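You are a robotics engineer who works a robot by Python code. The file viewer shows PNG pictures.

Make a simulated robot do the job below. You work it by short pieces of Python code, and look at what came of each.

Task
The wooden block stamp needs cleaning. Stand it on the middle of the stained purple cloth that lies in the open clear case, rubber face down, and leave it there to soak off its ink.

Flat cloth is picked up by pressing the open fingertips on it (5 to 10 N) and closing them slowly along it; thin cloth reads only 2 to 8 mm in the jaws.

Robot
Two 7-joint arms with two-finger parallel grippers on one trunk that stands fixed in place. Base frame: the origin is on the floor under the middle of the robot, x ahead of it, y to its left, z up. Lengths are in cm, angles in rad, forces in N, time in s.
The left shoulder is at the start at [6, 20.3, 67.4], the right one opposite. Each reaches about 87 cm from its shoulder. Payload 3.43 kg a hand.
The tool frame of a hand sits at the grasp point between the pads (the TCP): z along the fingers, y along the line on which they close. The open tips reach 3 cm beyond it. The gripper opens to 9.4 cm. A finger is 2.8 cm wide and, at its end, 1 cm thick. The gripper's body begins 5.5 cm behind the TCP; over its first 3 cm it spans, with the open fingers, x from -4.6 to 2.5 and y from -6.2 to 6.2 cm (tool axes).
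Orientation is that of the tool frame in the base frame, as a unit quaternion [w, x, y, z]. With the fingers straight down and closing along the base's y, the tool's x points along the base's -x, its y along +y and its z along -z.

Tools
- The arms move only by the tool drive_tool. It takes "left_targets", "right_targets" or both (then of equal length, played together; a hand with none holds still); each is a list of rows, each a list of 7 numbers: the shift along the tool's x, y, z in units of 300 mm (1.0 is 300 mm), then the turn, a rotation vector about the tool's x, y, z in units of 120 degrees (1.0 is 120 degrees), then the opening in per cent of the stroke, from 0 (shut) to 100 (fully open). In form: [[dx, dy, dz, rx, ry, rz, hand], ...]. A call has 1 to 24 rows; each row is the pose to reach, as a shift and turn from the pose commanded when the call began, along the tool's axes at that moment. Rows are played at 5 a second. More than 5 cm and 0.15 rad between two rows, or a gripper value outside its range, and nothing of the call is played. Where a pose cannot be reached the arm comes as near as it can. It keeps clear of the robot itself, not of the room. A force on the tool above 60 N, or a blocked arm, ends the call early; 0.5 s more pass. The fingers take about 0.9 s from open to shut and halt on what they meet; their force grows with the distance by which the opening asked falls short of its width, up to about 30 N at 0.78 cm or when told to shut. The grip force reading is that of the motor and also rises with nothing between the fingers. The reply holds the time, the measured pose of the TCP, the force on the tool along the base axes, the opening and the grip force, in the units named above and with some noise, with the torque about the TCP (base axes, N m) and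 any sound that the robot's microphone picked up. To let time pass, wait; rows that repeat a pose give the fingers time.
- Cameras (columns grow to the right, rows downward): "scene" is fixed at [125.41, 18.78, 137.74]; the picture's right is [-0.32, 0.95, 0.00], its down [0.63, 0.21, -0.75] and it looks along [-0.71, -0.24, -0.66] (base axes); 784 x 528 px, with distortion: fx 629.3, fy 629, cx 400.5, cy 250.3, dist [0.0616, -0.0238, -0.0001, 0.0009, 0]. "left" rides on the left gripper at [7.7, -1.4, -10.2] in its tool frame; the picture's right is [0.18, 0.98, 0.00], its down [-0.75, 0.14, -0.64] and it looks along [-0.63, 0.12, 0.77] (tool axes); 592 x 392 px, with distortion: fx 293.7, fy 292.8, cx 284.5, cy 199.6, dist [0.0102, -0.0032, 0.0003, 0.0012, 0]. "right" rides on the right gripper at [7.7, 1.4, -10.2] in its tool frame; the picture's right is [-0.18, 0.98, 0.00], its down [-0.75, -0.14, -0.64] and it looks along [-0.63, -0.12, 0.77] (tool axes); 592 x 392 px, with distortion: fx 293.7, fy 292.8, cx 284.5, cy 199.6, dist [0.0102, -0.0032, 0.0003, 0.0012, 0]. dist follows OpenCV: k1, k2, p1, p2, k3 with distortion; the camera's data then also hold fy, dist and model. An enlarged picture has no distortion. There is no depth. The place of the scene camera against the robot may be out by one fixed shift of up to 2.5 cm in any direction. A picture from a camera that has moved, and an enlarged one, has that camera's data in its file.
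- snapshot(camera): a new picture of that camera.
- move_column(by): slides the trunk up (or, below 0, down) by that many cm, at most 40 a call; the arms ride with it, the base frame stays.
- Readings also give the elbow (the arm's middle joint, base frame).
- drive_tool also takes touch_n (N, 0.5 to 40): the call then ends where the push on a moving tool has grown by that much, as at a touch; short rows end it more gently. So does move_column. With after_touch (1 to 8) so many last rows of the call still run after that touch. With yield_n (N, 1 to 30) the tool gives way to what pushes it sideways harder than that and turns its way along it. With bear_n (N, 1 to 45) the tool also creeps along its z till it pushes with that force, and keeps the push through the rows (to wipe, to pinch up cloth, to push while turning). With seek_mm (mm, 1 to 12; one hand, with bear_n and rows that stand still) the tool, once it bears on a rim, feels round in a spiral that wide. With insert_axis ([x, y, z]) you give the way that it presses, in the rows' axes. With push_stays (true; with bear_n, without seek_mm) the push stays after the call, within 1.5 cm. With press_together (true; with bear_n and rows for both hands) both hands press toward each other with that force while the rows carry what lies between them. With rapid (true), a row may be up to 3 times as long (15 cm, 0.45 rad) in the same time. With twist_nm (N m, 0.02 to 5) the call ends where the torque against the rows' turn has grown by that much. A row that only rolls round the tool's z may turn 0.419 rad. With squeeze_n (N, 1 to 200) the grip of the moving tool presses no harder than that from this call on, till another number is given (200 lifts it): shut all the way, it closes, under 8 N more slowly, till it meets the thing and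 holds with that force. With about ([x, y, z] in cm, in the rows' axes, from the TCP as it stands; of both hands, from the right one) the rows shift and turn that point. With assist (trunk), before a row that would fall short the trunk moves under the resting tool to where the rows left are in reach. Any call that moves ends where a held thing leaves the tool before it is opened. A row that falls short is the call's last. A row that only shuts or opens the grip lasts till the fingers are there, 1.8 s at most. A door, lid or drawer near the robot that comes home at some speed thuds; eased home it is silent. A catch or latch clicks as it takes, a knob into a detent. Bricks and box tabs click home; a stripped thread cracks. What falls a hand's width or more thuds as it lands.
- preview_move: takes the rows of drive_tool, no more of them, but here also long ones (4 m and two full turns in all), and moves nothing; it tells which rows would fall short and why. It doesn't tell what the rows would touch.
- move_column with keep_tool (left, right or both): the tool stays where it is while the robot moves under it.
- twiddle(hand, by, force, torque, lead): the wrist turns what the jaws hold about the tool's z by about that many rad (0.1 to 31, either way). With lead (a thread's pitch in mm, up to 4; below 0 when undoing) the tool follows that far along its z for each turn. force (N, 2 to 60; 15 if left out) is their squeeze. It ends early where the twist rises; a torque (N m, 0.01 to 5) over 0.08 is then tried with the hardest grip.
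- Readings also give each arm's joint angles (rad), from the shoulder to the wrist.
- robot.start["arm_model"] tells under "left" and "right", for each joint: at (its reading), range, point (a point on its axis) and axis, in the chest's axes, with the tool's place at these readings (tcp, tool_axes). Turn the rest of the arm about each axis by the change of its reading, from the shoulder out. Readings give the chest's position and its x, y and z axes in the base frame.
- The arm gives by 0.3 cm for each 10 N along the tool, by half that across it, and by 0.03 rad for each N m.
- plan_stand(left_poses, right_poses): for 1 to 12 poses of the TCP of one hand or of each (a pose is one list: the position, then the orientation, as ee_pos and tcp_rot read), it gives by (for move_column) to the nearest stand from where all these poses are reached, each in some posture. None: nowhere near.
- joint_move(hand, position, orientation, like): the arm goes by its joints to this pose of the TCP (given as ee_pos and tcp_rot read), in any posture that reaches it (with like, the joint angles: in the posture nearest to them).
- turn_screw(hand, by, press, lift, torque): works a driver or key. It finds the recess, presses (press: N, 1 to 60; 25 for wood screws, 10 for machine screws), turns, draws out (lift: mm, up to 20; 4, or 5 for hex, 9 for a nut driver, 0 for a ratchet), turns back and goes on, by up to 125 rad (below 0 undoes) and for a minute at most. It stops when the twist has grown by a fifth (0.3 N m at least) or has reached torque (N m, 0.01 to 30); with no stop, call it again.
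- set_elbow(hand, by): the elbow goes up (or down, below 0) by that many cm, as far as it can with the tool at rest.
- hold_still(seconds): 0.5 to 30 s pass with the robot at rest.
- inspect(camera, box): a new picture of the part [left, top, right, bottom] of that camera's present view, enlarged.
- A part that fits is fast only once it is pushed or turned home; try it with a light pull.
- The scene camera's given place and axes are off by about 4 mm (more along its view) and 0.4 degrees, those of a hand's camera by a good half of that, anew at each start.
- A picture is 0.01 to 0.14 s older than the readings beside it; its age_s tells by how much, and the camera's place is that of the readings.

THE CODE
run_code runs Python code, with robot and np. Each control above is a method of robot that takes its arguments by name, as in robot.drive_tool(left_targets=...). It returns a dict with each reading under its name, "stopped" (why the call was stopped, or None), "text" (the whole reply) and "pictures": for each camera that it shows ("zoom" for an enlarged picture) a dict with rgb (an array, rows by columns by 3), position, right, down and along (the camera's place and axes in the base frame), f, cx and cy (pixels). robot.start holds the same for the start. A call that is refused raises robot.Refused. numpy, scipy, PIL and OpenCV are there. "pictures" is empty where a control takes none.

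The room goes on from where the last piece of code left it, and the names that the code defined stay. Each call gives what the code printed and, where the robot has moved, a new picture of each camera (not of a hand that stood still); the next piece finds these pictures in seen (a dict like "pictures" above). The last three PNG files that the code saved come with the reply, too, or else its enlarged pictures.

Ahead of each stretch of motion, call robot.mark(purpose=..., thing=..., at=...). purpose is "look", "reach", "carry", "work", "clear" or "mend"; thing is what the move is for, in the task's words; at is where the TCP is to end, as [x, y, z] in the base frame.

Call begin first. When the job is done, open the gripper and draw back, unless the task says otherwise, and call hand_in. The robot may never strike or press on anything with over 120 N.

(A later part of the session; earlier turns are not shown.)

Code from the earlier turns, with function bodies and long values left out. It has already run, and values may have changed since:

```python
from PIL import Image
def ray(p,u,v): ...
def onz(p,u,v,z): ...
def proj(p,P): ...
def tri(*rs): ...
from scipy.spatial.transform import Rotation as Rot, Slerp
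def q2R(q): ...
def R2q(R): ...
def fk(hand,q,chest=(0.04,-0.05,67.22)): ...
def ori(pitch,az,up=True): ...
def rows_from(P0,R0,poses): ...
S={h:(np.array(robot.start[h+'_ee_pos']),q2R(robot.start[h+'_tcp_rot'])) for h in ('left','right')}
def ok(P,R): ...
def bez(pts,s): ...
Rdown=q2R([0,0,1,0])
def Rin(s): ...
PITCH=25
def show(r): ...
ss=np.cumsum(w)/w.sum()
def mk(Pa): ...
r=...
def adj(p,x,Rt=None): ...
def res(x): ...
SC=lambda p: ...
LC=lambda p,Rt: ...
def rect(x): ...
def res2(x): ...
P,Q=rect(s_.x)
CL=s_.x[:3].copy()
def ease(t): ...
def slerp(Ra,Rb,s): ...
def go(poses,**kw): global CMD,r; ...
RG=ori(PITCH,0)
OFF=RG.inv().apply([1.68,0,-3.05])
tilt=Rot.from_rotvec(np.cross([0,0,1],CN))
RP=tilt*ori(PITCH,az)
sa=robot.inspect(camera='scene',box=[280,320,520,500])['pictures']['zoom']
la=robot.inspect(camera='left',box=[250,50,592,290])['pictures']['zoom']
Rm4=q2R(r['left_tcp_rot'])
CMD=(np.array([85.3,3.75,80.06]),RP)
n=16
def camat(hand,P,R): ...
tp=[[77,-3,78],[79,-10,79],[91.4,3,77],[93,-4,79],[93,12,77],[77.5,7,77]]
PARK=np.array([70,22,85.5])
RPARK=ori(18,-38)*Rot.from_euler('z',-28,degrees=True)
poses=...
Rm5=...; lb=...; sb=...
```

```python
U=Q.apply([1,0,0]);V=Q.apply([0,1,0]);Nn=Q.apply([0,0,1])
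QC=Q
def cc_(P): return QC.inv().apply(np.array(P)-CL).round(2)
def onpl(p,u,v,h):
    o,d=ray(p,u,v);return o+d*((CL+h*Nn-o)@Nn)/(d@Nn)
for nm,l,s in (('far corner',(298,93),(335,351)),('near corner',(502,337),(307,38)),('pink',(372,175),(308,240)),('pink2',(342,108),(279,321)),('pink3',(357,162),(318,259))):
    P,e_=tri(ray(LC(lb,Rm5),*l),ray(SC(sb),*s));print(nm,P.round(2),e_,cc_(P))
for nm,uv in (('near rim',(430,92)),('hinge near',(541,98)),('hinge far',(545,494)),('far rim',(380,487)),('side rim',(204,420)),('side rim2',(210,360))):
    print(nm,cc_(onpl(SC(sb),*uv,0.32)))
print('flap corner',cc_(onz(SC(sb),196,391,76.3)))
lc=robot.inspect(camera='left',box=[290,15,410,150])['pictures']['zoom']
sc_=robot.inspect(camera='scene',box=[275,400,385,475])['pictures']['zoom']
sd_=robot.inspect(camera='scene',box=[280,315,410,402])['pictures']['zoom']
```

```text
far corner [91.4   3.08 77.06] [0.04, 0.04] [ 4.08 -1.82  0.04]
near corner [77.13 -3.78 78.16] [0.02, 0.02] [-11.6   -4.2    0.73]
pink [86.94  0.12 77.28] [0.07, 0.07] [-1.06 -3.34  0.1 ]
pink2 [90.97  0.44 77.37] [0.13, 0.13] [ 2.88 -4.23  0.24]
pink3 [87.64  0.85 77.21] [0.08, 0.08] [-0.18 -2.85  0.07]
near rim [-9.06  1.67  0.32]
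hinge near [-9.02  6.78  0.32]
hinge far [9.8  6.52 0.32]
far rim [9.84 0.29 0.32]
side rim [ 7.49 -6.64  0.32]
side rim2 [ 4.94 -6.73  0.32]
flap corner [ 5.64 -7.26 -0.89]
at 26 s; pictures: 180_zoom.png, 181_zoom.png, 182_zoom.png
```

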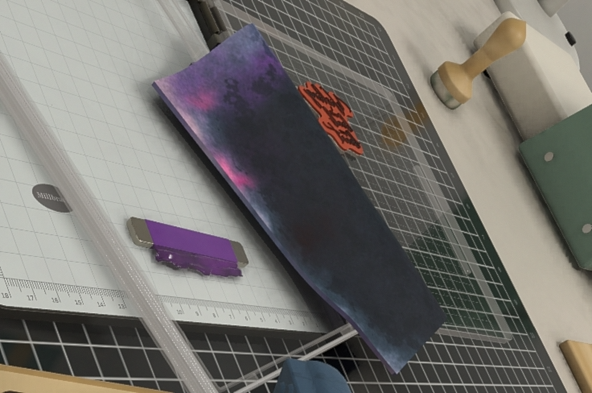

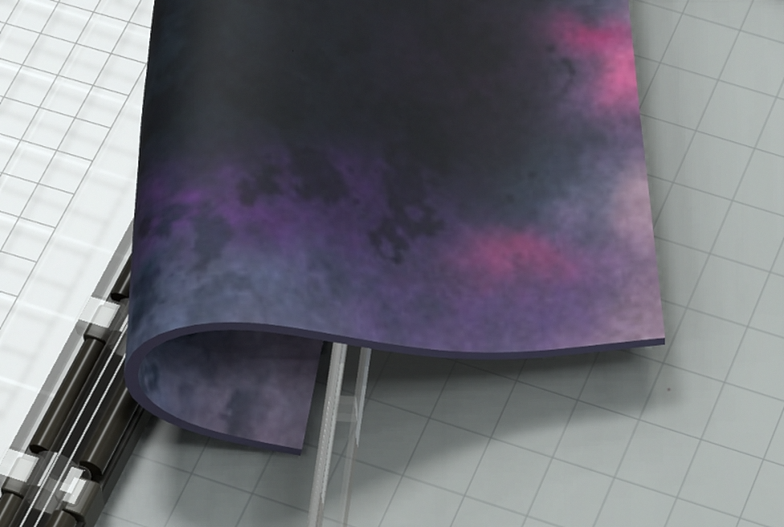

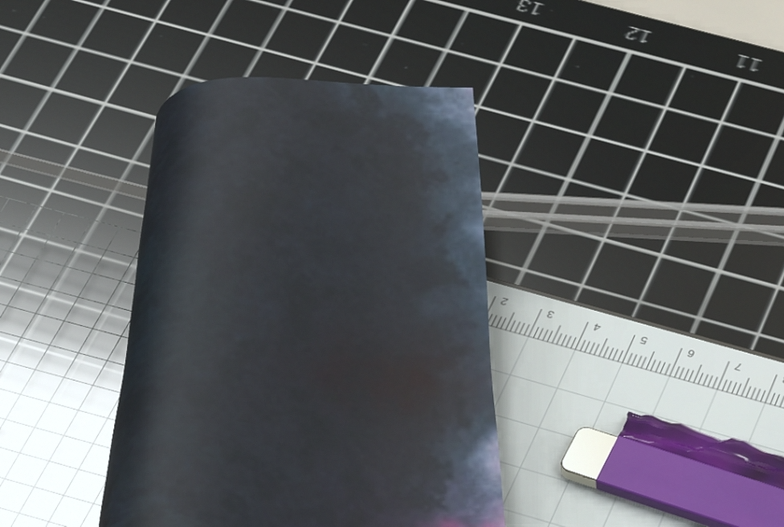

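```python
def cb(s,t,h): return CL+QC.apply([s,t,h])
TIP=np.array([-1.4,0,3.0])
PR0=np.array(r['right_ee_pos']);RR0=q2R(r['right_tcp_rot']);print(PR0,r['right_tcp_rot'])
AZ0,AZ1=22,15
def RinR(s): return Rot.from_euler('z',np.radians(AZ0)*s)*Rot.from_euler('y',-np.radians(90-PITCH)*s)*Rot.from_euler('z',np.pi*s)*Rdown
def rows_from(P0,R0,poses):
    out=[];prev=np.zeros(3)
    for P,R,g_ in poses:
        d_=R0.inv().apply(np.array(P)-P0)/30
        rv=(R0.inv()*R).as_rotvec();a_=np.linalg.norm(rv)
        if a_>1e-6:
            alt=rv*(1-2*np.pi/a_)
            if np.linalg.norm(alt-prev)<np.linalg.norm(rv-prev): rv=alt
        prev=rv
        out.append([*map(float,d_),*map(float,rv/np.radians(120)),float(g_)])
    return out
RA=tilt*ori(PITCH,AZ0);RB=tilt*ori(PITCH,AZ1)
PA=cb(-4.5,-4.35,0.1)-RA.apply(TIP);PB=cb(-0.8,4.8,0)-RB.apply(TIP)
shR=np.array([6.15,-20.28,69.48])
print(PA,PB,[np.linalg.norm(p-20.5*R.as_matrix()[:,2]-shR).round(1) for p,R in ((PA,RA),(PB,RB))])
VIAR=np.array([68,-9,90.]);S2=0.8
def mkR(): return [(bez([PR0,[50,-14,97],VIAR],s),RinR(S2*s),100-60*s) for s in ss]
while True:
    rows=np.array(rows_from(PR0,RR0,mkR()));dr=np.diff(np.vstack([np.zeros(7),rows]),axis=0)
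    mxr=np.linalg.norm(dr[:,3:6],axis=1).max()*np.radians(120)
    if mxr<0.148: break
    S2-=0.005
HA=PA+[0,0,1.3]
p1=mkR()
p2=[(bez([VIAR,[76,-5.5,86.5],HA+[-0.8,-0.3,3],HA],ease(t)),slerp(RinR(S2),RA,ease(t/0.8)),40-34*ease(t/0.7)) for t in np.arange(1,15)/14]
print(S2,robot.preview_move(right_targets=rows_from(PR0,RR0,p1[2::3]+p2[1::2]+[(PA,RA,6),((PA+PB)/2,slerp(RA,RB,.5),6),(PB,RB,6)]))['text'])
```

```text
[ 28.75 -12.22  98.12] [0.0, 0.001, 1.0, 0.0]
[81.99537416 -2.54626053 79.97340379] [82.74749261  7.52084235 79.44024269] [np.float64(62.9), np.float64(66.0)]
0.8 every row is in reach
at 26 s; pictures: scene
```

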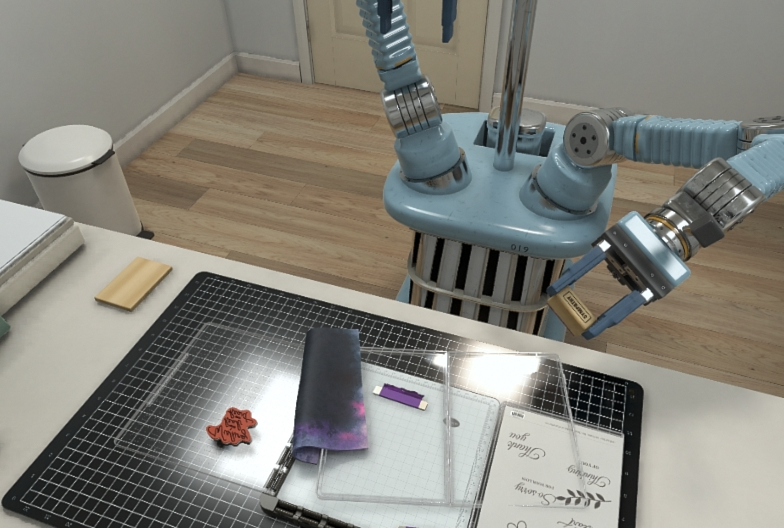

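```python
def showR(r):
    for k in ('stopped','time','right_ee_pos','right_tcp_rot','right_contact_force','right_moment','right_gripper_width','right_finger_force','right_joint angles','left_gripper_width'): print(k,r.get(k))
    print([l for l in r['text'].split('\n') if not l.startswith(('left_','right_','chest','time','trunk'))])
def goR(poses,**kw):
    global CMDR,r
    rows=rows_from(*CMDR,poses)
    t=robot.preview_move(right_targets=rows)['text']
    if 'every row' not in t: print('NOT RUN',t);return None
    r=robot.drive_tool(right_targets=rows,**kw);showR(r)
    CMDR=(np.array(poses[-1][0],float),poses[-1][1]) if not (r['stopped'] or 'bear_n' in kw) else (np.array(r['right_ee_pos']),q2R(r['right_tcp_rot']))
    return r
CMDR=(np.array([28.78,-12.27,98.12]),RR0)
robot.mark(purpose='mend',thing='stained purple cloth',at=PA.tolist())
if goR(p1):
    Rv=r['pictures']['right'];Rvq=q2R(r['right_tcp_rot']);Image.fromarray(Rv['rgb']).save('via.png')
    if goR(p2):
        print(np.array(r['right_ee_pos'])-HA)
        ld=robot.inspect(camera='left',box=[260,15,500,175])['pictures']['zoom']
        se=robot.inspect(camera='scene',box=[260,300,520,500])['pictures']['zoom']
```

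```text
stopped None
time 32.2
right_ee_pos [67.78, -9.02, 90.28]
right_tcp_rot [-0.198, 0.888, -0.141, 0.39]
right_contact_force [0.2, 0.3, -0.1]
right_moment [0.05, -0.01, -0.02]
right_gripper_width 3.69
right_finger_force 0.1
right_joint angles [-0.056, 0.454, 0.469, 1.271, -0.74, 0.75, -2.215]
left_gripper_width 5.12
["right joints allow a turn about the tool's z of: [6.283, -0.873]"]
Traceback (most recent call last):
  File "code26", line 16, in <module>
    Rv=r['pictures']['right'];Rvq=q2R(r['right_tcp_rot']);Image.fromarray(Rv['rgb']).save('via.png')
       ~~~~~~~~~~~~~^^^^^^^^^
KeyError: 'right'
at 32 s; pictures: scene, right
```

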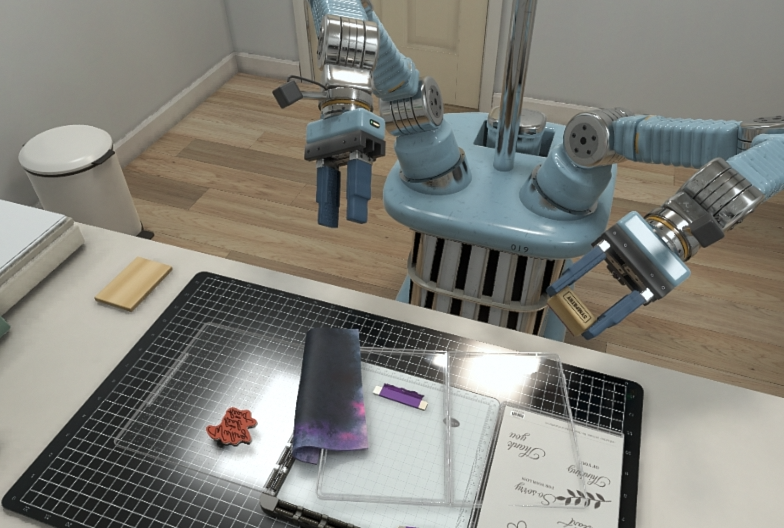

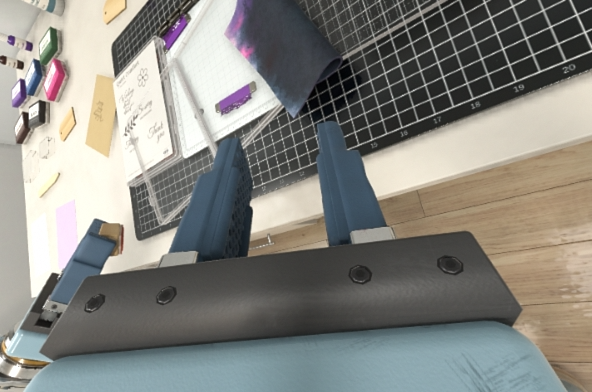

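```python
Rvq=q2R(r['right_tcp_rot'])
rv_=robot.inspect(camera='right',box=[205,0,385,125])['pictures']['zoom']
if goR(p2):
    print(np.array(r['right_ee_pos'])-HA,(q2R(r['right_tcp_rot'])*RA.inv()).as_rotvec())
    ld=robot.inspect(camera='left',box=[260,15,500,175])['pictures']['zoom']
    se=robot.inspect(camera='scene',box=[260,300,520,500])['pictures']['zoom']
```

```text
stopped None
time 35.2
right_ee_pos [81.76, -2.4, 81.42]
right_tcp_rot [-0.086, 0.833, 0.173, 0.519]
right_contact_force [-0.7, 0.3, 0.0]
right_moment [-0.01, 0.0, 0.0]
right_gripper_width 0.56
right_finger_force 0.1
right_joint angles [-0.091, 0.951, 0.531, 0.841, -0.981, 0.504, -2.911]
left_gripper_width 5.12
["right joints allow a turn about the tool's z of: [6.283, -0.175]"]
[-0.23537416  0.14626053  0.14659621] [-0.00146883  0.00335837  0.00258311]
at 35 s; pictures: scene, right, 188_zoom.png, 191_zoom.png, 192_zoom.png
```

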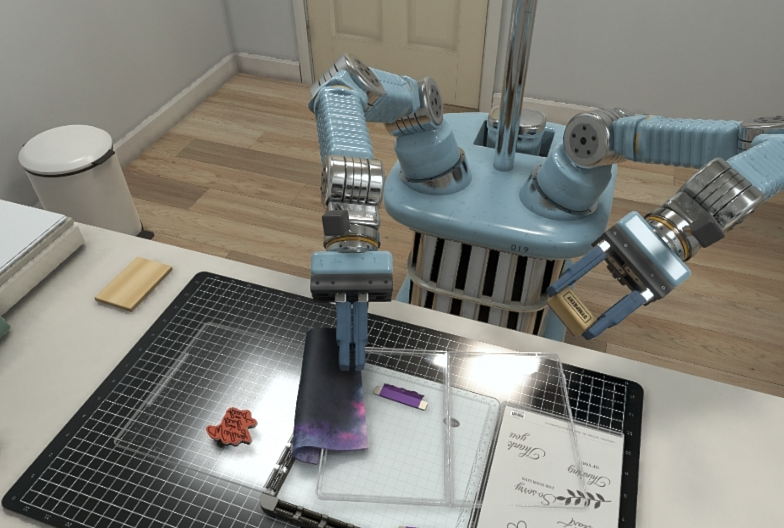

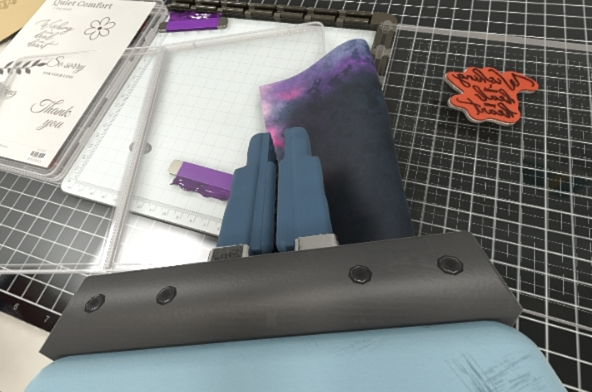

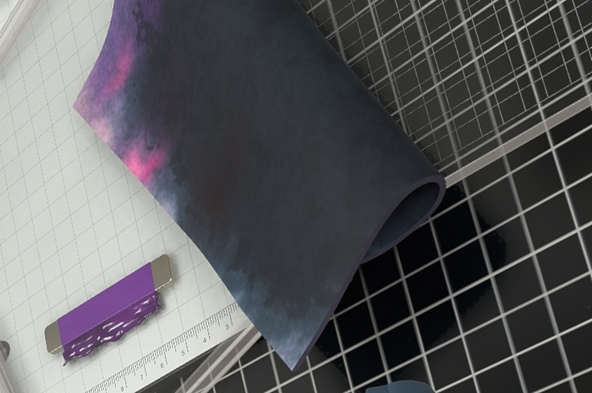

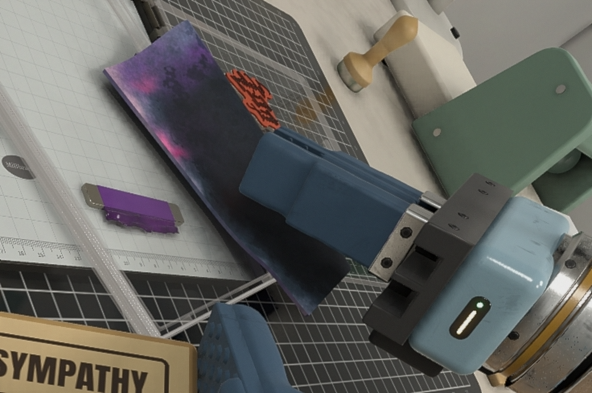

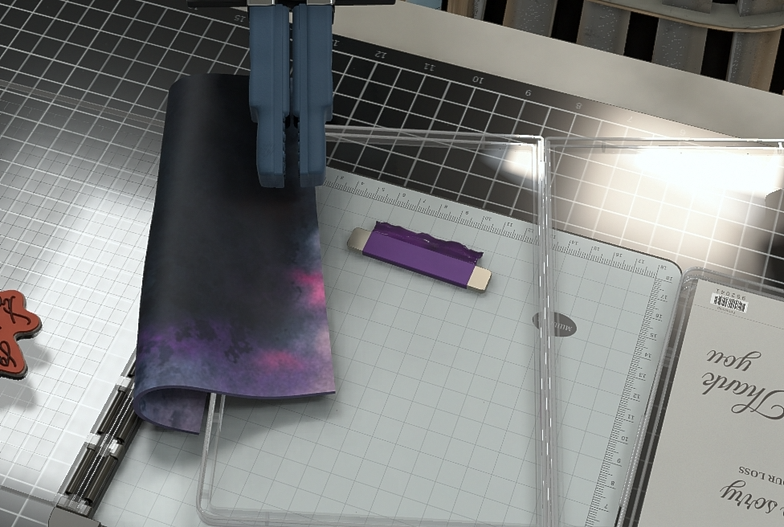

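```python
P,e_=tri(ray(LC(ld,Rm5),239,192),ray(SC(se),321,184));print('finger corner',cc_(P),e_)
print('by FK',cc_(np.array(r['right_ee_pos'])+q2R(r['right_tcp_rot']).apply([-1.4,-1.2,3])))
print('edge',[cc_(onpl(SC(se),*uv,0.05)) for uv in ((316,192),(318,220),(322,255))])
ERR=np.array([-0.22,0.1,0.15])
T0=cb(-4.5,-4.6,0.3)-RA.apply(TIP)-ERR
robot.mark(purpose='mend',thing='stained purple cloth',at=T0.tolist())
goR([(CMDR[0]+(T0-CMDR[0])*s,RA,6) for s in (0.3,0.65,0.9,1)])
DN=RA.inv().apply(-Nn)
try:
    goR([(CMDR[0],RA,6)]*5,bear_n=3,insert_axis=DN.tolist())
except robot.Refused as ex: print('refused',ex)
tipnow=lambda: cc_(np.array(r['right_ee_pos'])+q2R(r['right_tcp_rot']).apply(TIP))
print(tipnow())
def look():
    global le,sf
    le=robot.inspect(camera='left',box=[220,5,460,165])['pictures']['zoom']
    sf=robot.inspect(camera='scene',box=[260,300,520,515])['pictures']['zoom']
look()
```

```text
finger corner [-4.81 -3.05  1.76] [0.05, 0.05]
by FK [-4.83 -3.    1.54]
edge [array([-5.57, -3.32,  0.05]), array([-4.08, -3.11,  0.05]), array([-2.28, -2.8 ,  0.05])]
stopped None
time 36.4
right_ee_pos [82.09, -2.8, 80.21]
right_tcp_rot [-0.085, 0.833, 0.173, 0.519]
right_contact_force [-0.4, -0.5, 0.1]
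right_moment [0.04, 0.01, 0.02]
right_gripper_width 0.56
right_finger_force 0.0
right_joint angles [-0.077, 0.956, 0.518, 0.862, -0.988, 0.473, -2.901]
left_gripper_width 5.12
["right joints allow a turn about the tool's z of: [6.283, -0.175]"]
stopped None
time 37.6
right_ee_pos [82.06, -2.68, 79.9]
right_tcp_rot [-0.086, 0.832, 0.174, 0.519]
right_contact_force [-1.9, 1.1, 2.8]
right_moment [0.06, -0.04, -0.01]
right_gripper_width 0.55
right_finger_force 0.1
right_joint angles [-0.077, 0.956, 0.511, 0.873, -0.993, 0.461, -2.889]
left_gripper_width 5.12
["right joints allow a turn about the tool's z of: [6.283, -0.175]"]
[-4.48 -4.49  0.02]
at 38 s; pictures: scene, right, 198_zoom.png, 199_zoom.png
```

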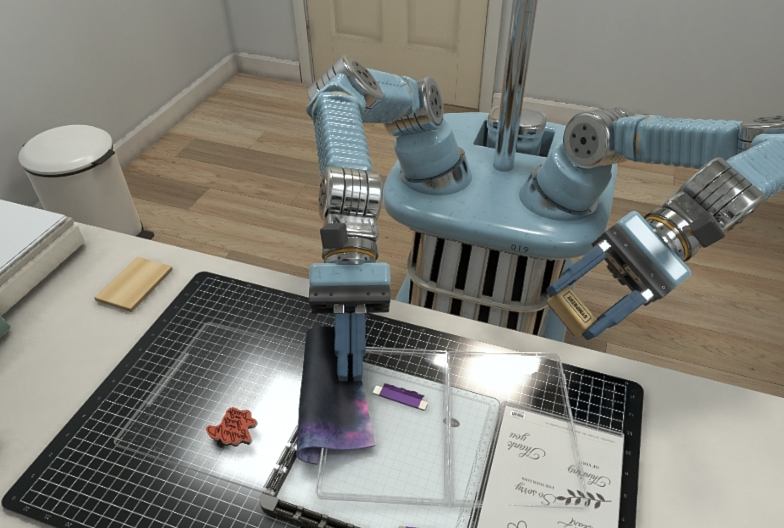

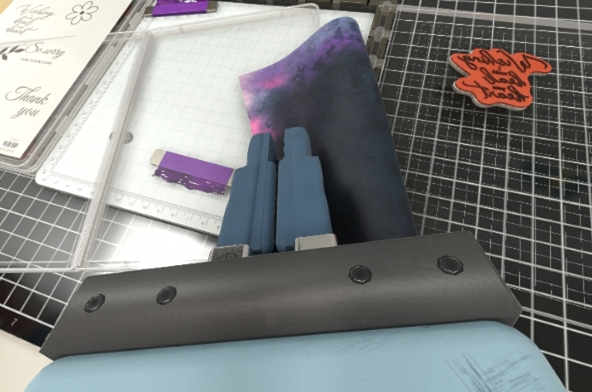

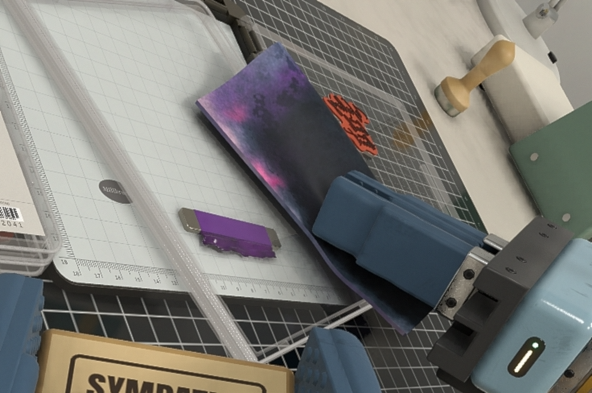

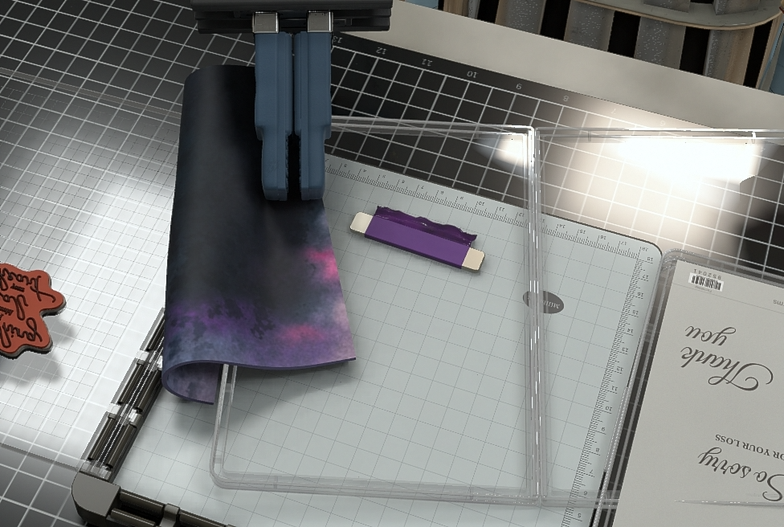

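```python
sf0=sf
sg=robot.inspect(camera='scene',box=[260,300,520,515])['pictures']['zoom']
df=np.abs(sg['rgb'].astype(float)-sf0['rgb']).mean();print('change',df)
def drag(ds,dt,daz,n,force=3,g_=6):
    Pc,Rc=CMDR;tip=Pc+Rc.apply(TIP);poses=[]
    w=np.r_[0.4,0.8,np.ones(n-4),0.8,0.4]
    for s in np.cumsum(w)/w.sum():
        R=Rot.from_rotvec(Nn*np.radians(daz)*s)*Rc
        poses.append((tip+QC.apply([ds*s,dt*s,0])-R.apply(TIP),R,g_))
    goR(poses,bear_n=force,insert_axis=Rc.inv().apply(-Nn).tolist());print(tipnow())
if df<2.0:
    robot.mark(purpose='mend',thing='stained purple cloth',at=(CMDR[0]+QC.apply([0.9,2.4,0])).tolist())
    drag(0.9,2.4,-3,10)
    look()
```

```text
change 0.7968171139423511
stopped None
time 40.0
right_ee_pos [82.3, -0.1, 79.72]
right_tcp_rot [-0.071, 0.835, 0.151, 0.524]
right_contact_force [0.1, -0.9, 2.5]
right_moment [-0.03, -0.06, 0.03]
right_gripper_width 0.55
right_finger_force 0.1
right_joint angles [-0.176, 0.983, 0.403, 0.834, -1.052, 0.464, -2.733]
left_gripper_width 5.12
["right joints allow a turn about the tool's z of: [6.283, -0.349]"]
[-3.47 -2.21 -0.04]
at 40 s; pictures: scene, right, 201_zoom.png, 204_zoom.png, 205_zoom.png
```

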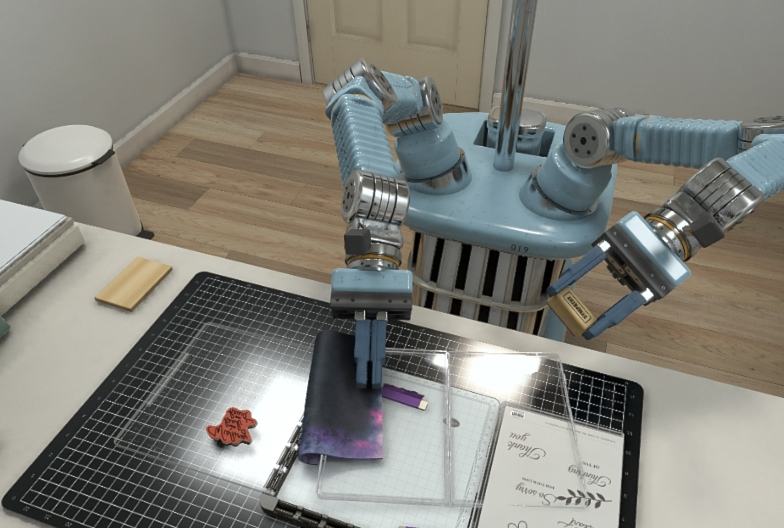

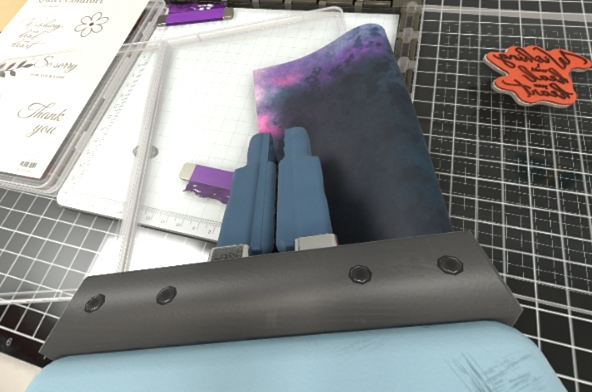

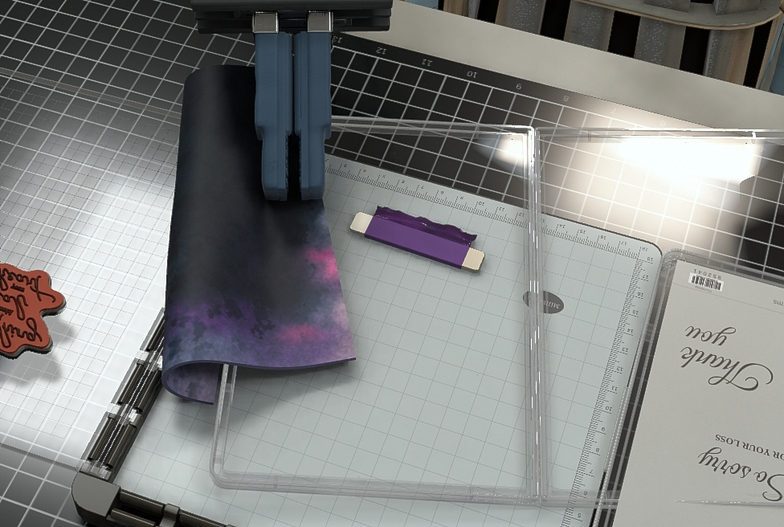

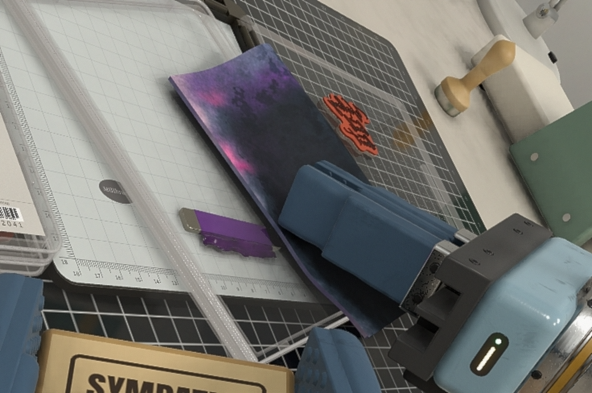

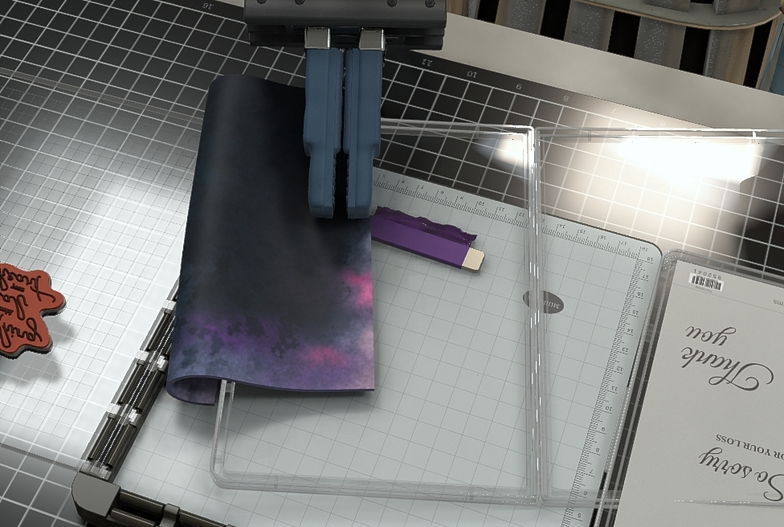

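```python
print('before',cc_(tri(ray(LC(le,Rm5),196,100),ray(SC(sf),355,357))[0]),'now',cc_(tri(ray(LC(le,Rm5),169,77),ray(SC(sf),374,389))[0]),'near',cc_(onpl(LC(le,Rm5),366,335,0.8)))
robot.mark(purpose='mend',thing='stained purple cloth',at=(CMDR[0]+QC.apply([1.3,2.8,0])).tolist())
drag(1.3,2.8,0,14,force=4.5)
look()
```

```text
before [ 3.73 -1.14  0.02] now [ 5.16 -0.25 -0.02] near [-10.52  -1.     0.8 ]
stopped None
time 43.2
right_ee_pos [82.71, 3.0, 79.48]
right_tcp_rot [-0.071, 0.834, 0.151, 0.525]
right_contact_force [-0.3, -0.5, 3.5]
right_moment [0.01, -0.09, -0.07]
right_gripper_width 0.55
right_finger_force 0.1
right_joint angles [-0.239, 1.059, 0.398, 0.717, -1.054, 0.504, -2.74]
left_gripper_width 5.12
["right joints allow a turn about the tool's z of: [6.283, -0.175]"]
[-2.16  0.64 -0.14]
at 43 s; pictures: scene, right, 209_zoom.png, 210_zoom.png
```

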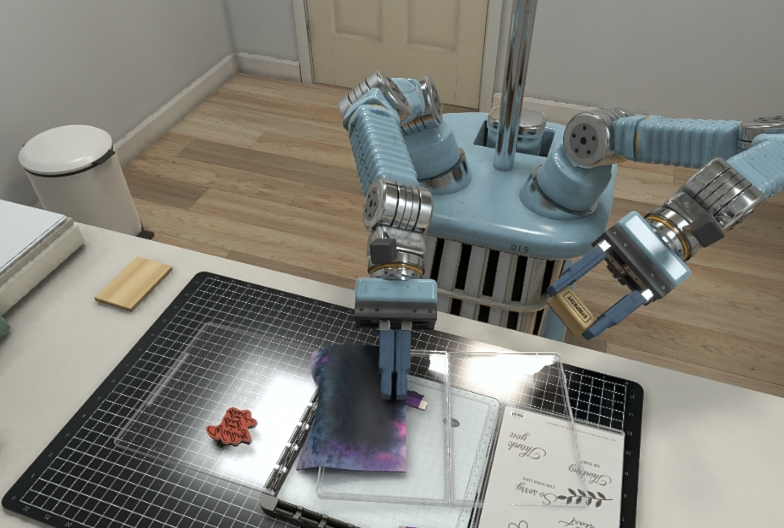

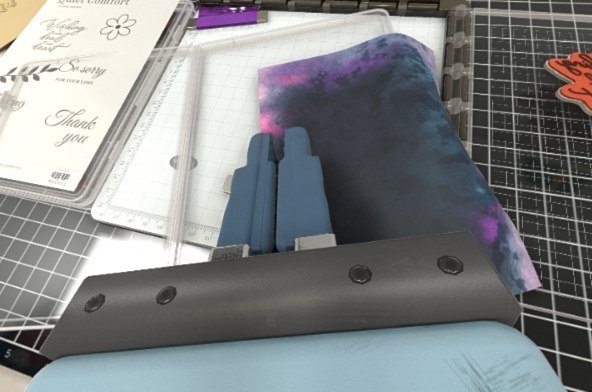

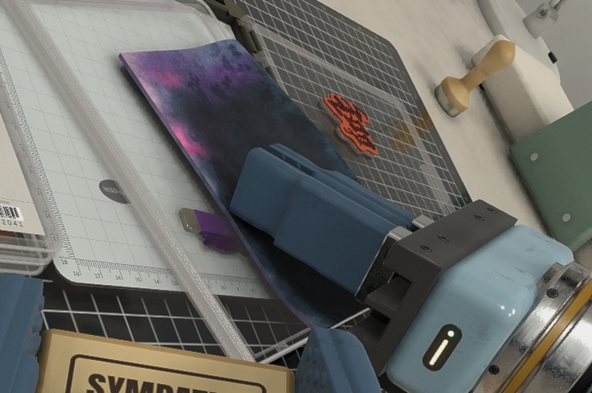

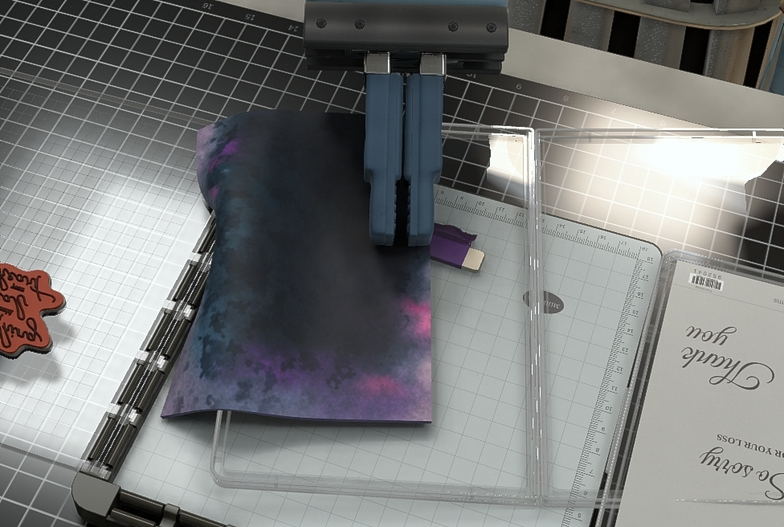

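```python
fc=cc_(tri(ray(LC(le,Rm5),120,54),ray(SC(sf),431,421))[0]);print('far corner',fc,'edge',cc_(onpl(SC(sf),430,260,0)))
ds,dt=1.5,3.0
robot.mark(purpose='mend',thing='stained purple cloth',at=(CMDR[0]+QC.apply([ds,dt,0])).tolist())
drag(ds,dt,0,14,force=4.5)
look()
```

```text
far corner [ 6.5   2.23 -0.03] edge [-1.36  2.02 -0.  ]
stopped None
time 46.2
right_ee_pos [83.32, 6.19, 79.31]
right_tcp_rot [-0.071, 0.835, 0.151, 0.525]
right_contact_force [0.1, -0.4, 5.9]
right_moment [0.02, -0.14, -0.04]
right_gripper_width 0.55
right_finger_force 0.2
right_joint angles [-0.312, 1.187, 0.431, 0.496, -1.028, 0.583, -2.827]
left_gripper_width 5.12
["right joints allow a turn about the tool's z of: [6.109, -0.175]"]
[-0.63  3.51 -0.18]
at 46 s; pictures: scene, right, 214_zoom.png, 215_zoom.png
```

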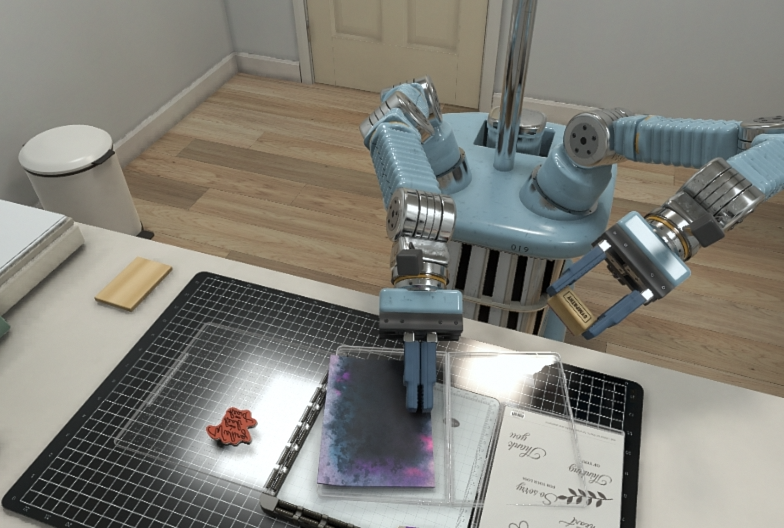

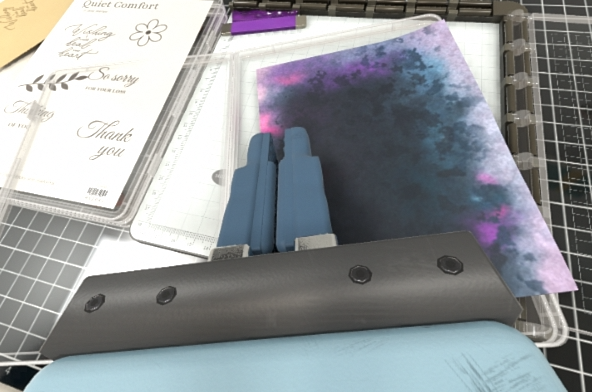

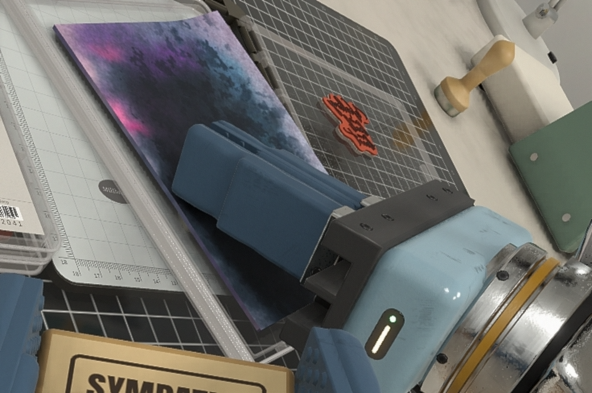

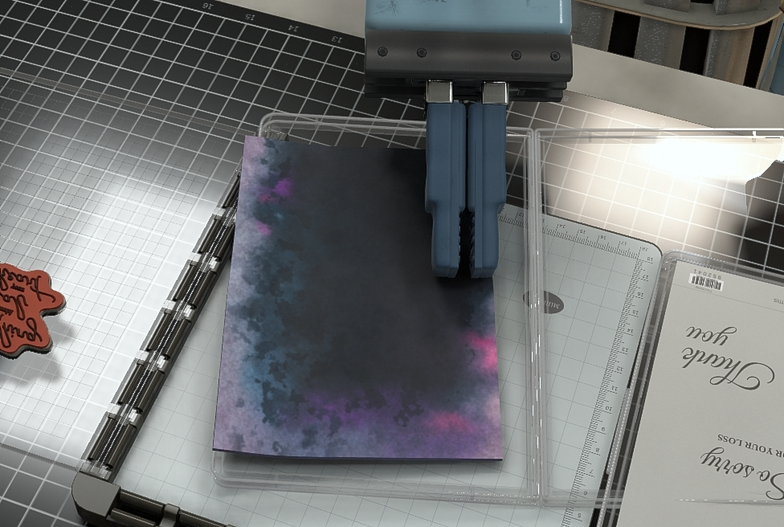

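```python
fc=cc_(tri(ray(LC(le,Rm5),53,26),ray(SC(sf),502,459))[0]);nc=cc_(onpl(LC(le,Rm5),258,329,0))
print('far corner',fc,'near',nc,'others',cc_(onpl(SC(sf),245,135,0.65)),cc_(onpl(SC(sf),213,449,0.55)))
ang=np.degrees(np.arctan2(fc[1]-nc[1],fc[0]-nc[0]));dt=6.0-(fc[1]+nc[1])/2;print(ang,dt)
if 0.5<dt<1.4 and abs(ang)<4:
    robot.mark(purpose='mend',thing='stained purple cloth',at=(CMDR[0]+QC.apply([-0.1,dt,0])).tolist())
    drag(-0.1,dt,-ang,7,force=4.5)
    look()
```

```text
far corner [ 8.02  5.23 -0.09] near [-7.88  4.91 -0.  ] others [-7.51 -7.17  0.65] [ 8.55 -6.67  0.55]
1.1529669546579222 0.9299999999999997
stopped None
time 48.0
right_ee_pos [82.87, 7.22, 79.31]
right_tcp_rot [-0.068, 0.836, 0.142, 0.525]
right_contact_force [0.6, -1.2, 6.3]
right_moment [0.0, -0.13, 0.01]
right_gripper_width 0.55
right_finger_force 0.2
right_joint angles [-0.339, 1.196, 0.401, 0.487, -1.044, 0.593, -2.773]
left_gripper_width 5.12
["right joints allow a turn about the tool's z of: [6.109, -0.175]"]
[-0.76  4.6  -0.14]
at 48 s; pictures: scene, right, 219_zoom.png, 220_zoom.png
```

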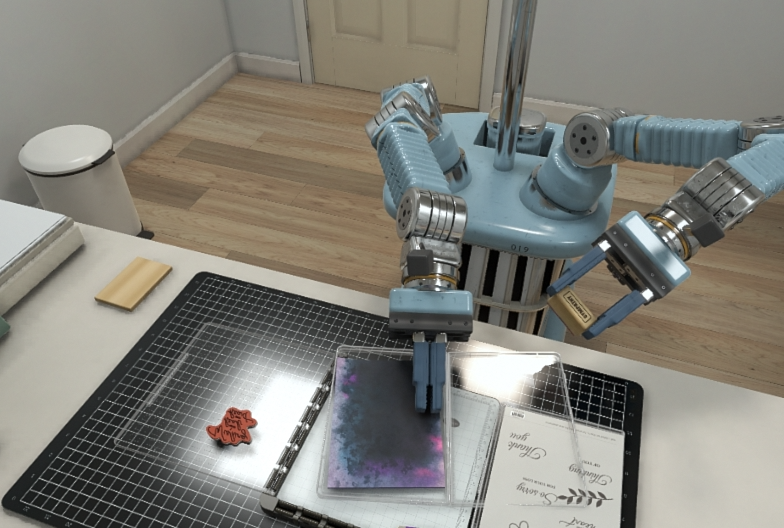

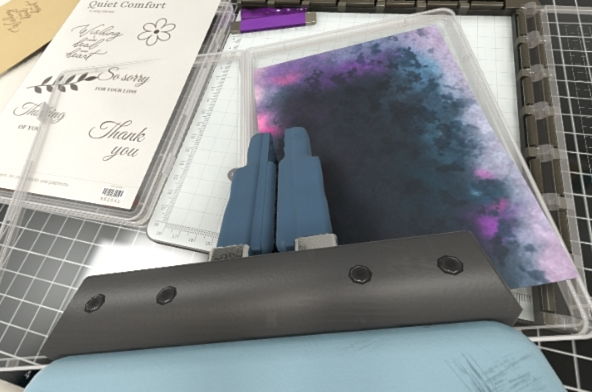

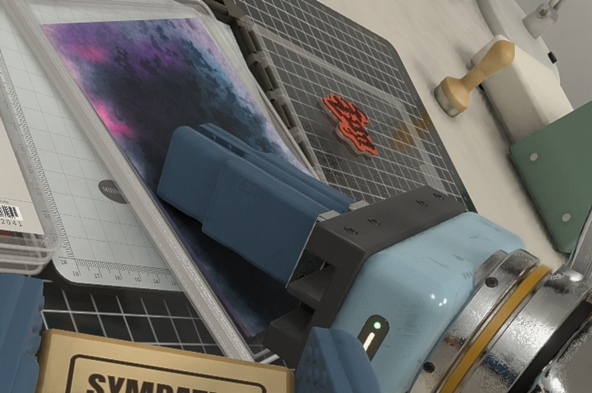

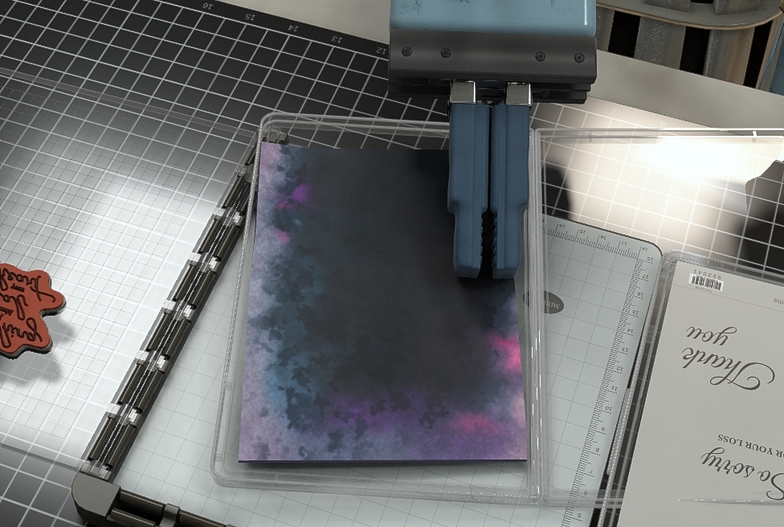

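```python
PKR=np.array([66,-16,86.]);RKR=ori(17,20)*Rot.from_euler('z',14,degrees=True)
print(proj(camat('right',PKR,RKR),CL))
Pc,Rc=CMDR;n=18
poses=[(bez([Pc,Pc+[-1.9,-0.7,5.5],PKR+[6,9,0],PKR],ease(t)),slerp(Rc,RKR,ease((t-0.2)/0.8)),6+94*ease((t-0.4)/0.6)) for t in np.arange(1,n+1)/n]
robot.mark(purpose='clear',thing='stained purple cloth',at=PKR.tolist())
goR(poses)
look()
```

```text
[206.18506926  88.58938794]
stopped None
time 52.2
right_ee_pos [65.81, -16.04, 85.81]
right_tcp_rot [-0.172, 0.804, 0.043, 0.567]
right_contact_force [0.2, -0.4, -0.7]
right_moment [-0.01, -0.02, -0.03]
right_gripper_width 9.17
right_finger_force 0.1
right_joint angles [-0.278, 0.236, -0.175, 1.785, -1.189, -0.134, -2.082]
left_gripper_width 5.12
["right joints allow a turn about the tool's z of: [6.283, -1.047]"]
at 52 s; pictures: scene, right, 224_zoom.png, 225_zoom.png
```

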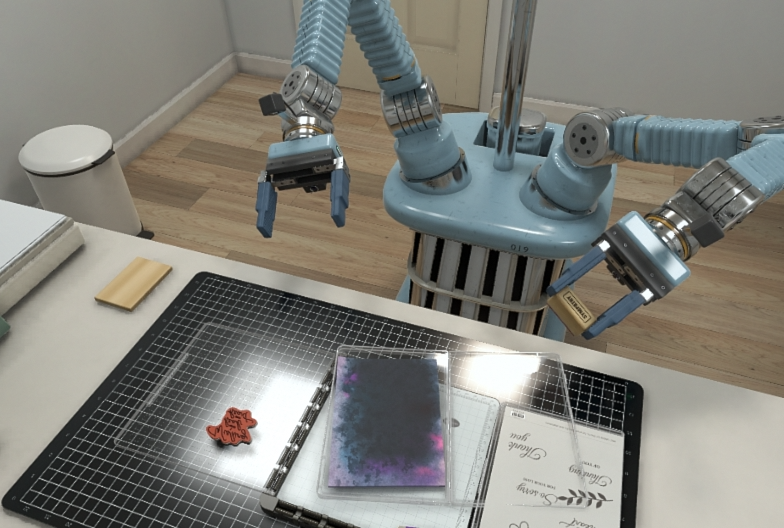

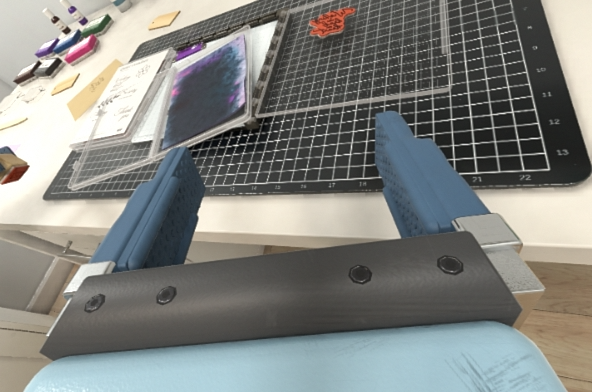

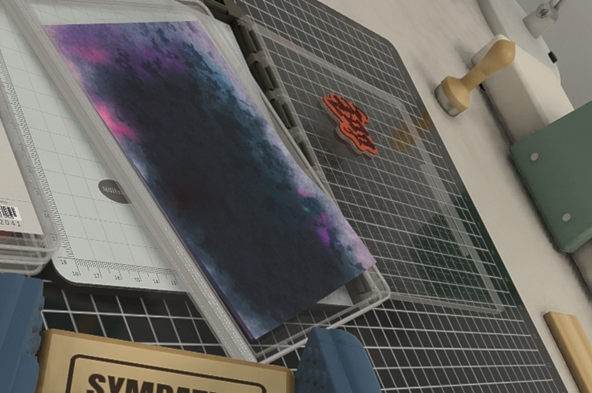

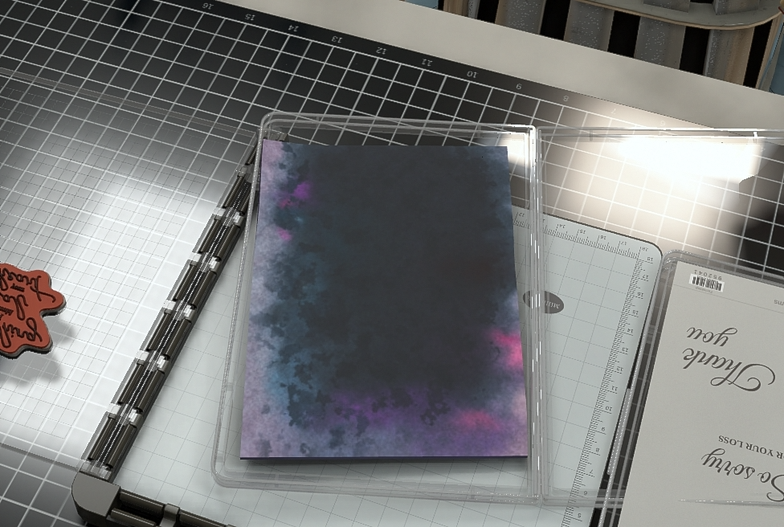

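```python
C=[]
for l,s in (((375,263),(263,140)),((255,338),(508,147)),((41,25),(527,456)),((193,21),(240,457))):
    P,e_=tri(ray(LC(le,Rm5),*l),ray(SC(sf),*s));C.append(P);print(cc_(P),e_)
cen=cc_(np.mean(C,0));print(cen)
sfb=sf
CL2=cb(cen[0],cen[1],0)
PL2=CL2-RP.apply(OFF);H2=PL2+[-0.15,-0.1,0.7]
print(CL2,PL2,r['left_ee_pos'],(q2R(r['left_tcp_rot'])*RPARK.inv()).as_rotvec())
n=20
pback=[(bez([PARK,PARK+[4,-8,0.5],H2+[-2.2,1.2,5],H2],ease(t)),slerp(RPARK,RP,ease(t/0.75)),0) for t in np.arange(1,n+1)/n]
print(robot.preview_move(left_targets=rows_from(*CMD,pback))['text'])
lg=robot.inspect(camera='left',box=[160,80,420,250])['pictures']['zoom']
rg=robot.inspect(camera='right',box=[120,20,300,160])['pictures']['zoom']
sg=robot.inspect(camera='scene',box=[260,300,520,515])['pictures']['zoom'];print(np.abs(sg['rgb'].astype(float)-sf['rgb']).mean())
```

```text
[-7.43 -6.31  0.54] [0.07, 0.07]
[-8.12  5.64  0.05] [0.1, 0.1]
[7.87 6.22 0.08] [0.11, 0.11]
[ 8.59 -5.55 -0.03] [0.05, 0.05]
[ 0.23 -0.    0.16]
[87.18157369  3.68376912 77.02733233] [85.53592793  3.98867712 80.08081905] [69.99, 22.07, 85.23] [-0.00104056 -0.00229683  0.00148694]
every row is in reach
0.7948784352450657
at 52 s; pictures: scene, 228_zoom.png, 229_zoom.png, 230_zoom.png
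```

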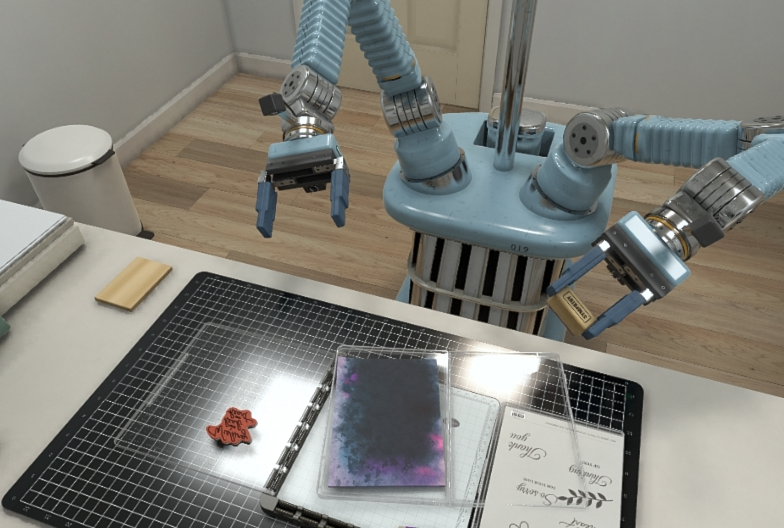

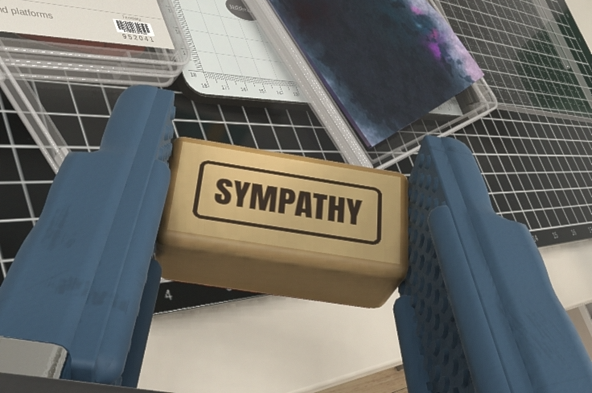

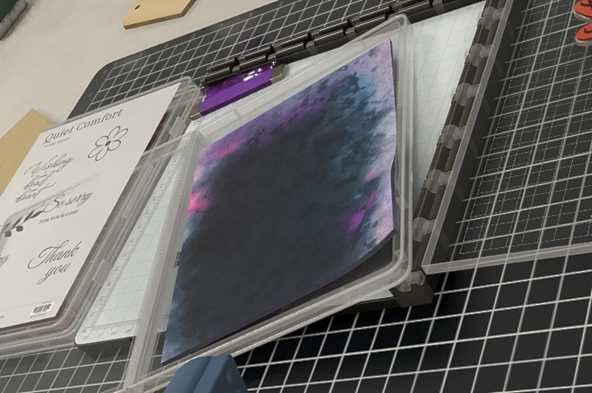

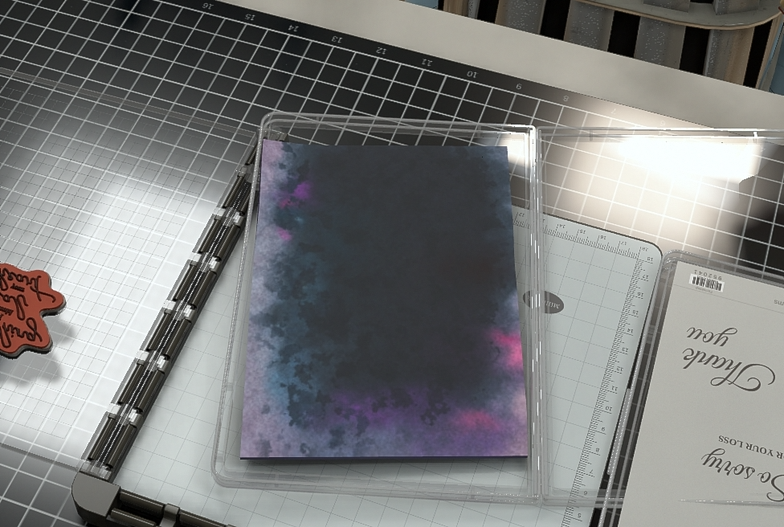

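```python
robot.mark(purpose='carry',thing='wooden block stamp',at=PL2.tolist())
go(pback)
def bottom():
    P=np.array(r['left_ee_pos']);R=q2R(r['left_tcp_rot'])
    return [cc_(P+R.apply(OFF+RG.inv().apply([a1,a2,0]))).tolist() for a1,a2 in ((0,0),(1,2.4),(1,-2.4),(-1,2.4),(-1,-2.4))]
print(np.array(r['left_ee_pos'])-H2,bottom())
rg=robot.inspect(camera='right',box=[140,40,270,140])['pictures']['zoom']
sg=robot.inspect(camera='scene',box=[280,320,520,500])['pictures']['zoom']
```

```text
stopped None
time 57.3
left_ee_pos [85.31, 3.83, 80.76]
left_tcp_rot [0.046, 0.844, -0.032, 0.534]
left_contact_force [0.3, 0.3, -0.7]
left_moment [0.03, 0.0, 0.0]
left_gripper_width 5.12
left_finger_force 16.9
left_joint angles [-0.134, 1.15, 0.763, 0.553, -1.504, 0.696, -2.531]
left_elbow [37.41, 17.95, 82.66]
chest position [0.15, -0.05, 69.22]
trunk travel left (down, up) [-24.9, 0.1]
["left joints allow a turn about the tool's z of: [0.349, -5.585]"]
[-0.07592793 -0.05867712 -0.02081905] [[-0.05, -0.11, 0.67], [1.81, 1.71, 0.67], [-0.07, -2.71, 0.67], [-0.03, 2.49, 0.67], [-1.91, -1.93, 0.67]]
at 57 s; pictures: scene, left, 234_zoom.png, 235_zoom.png
```

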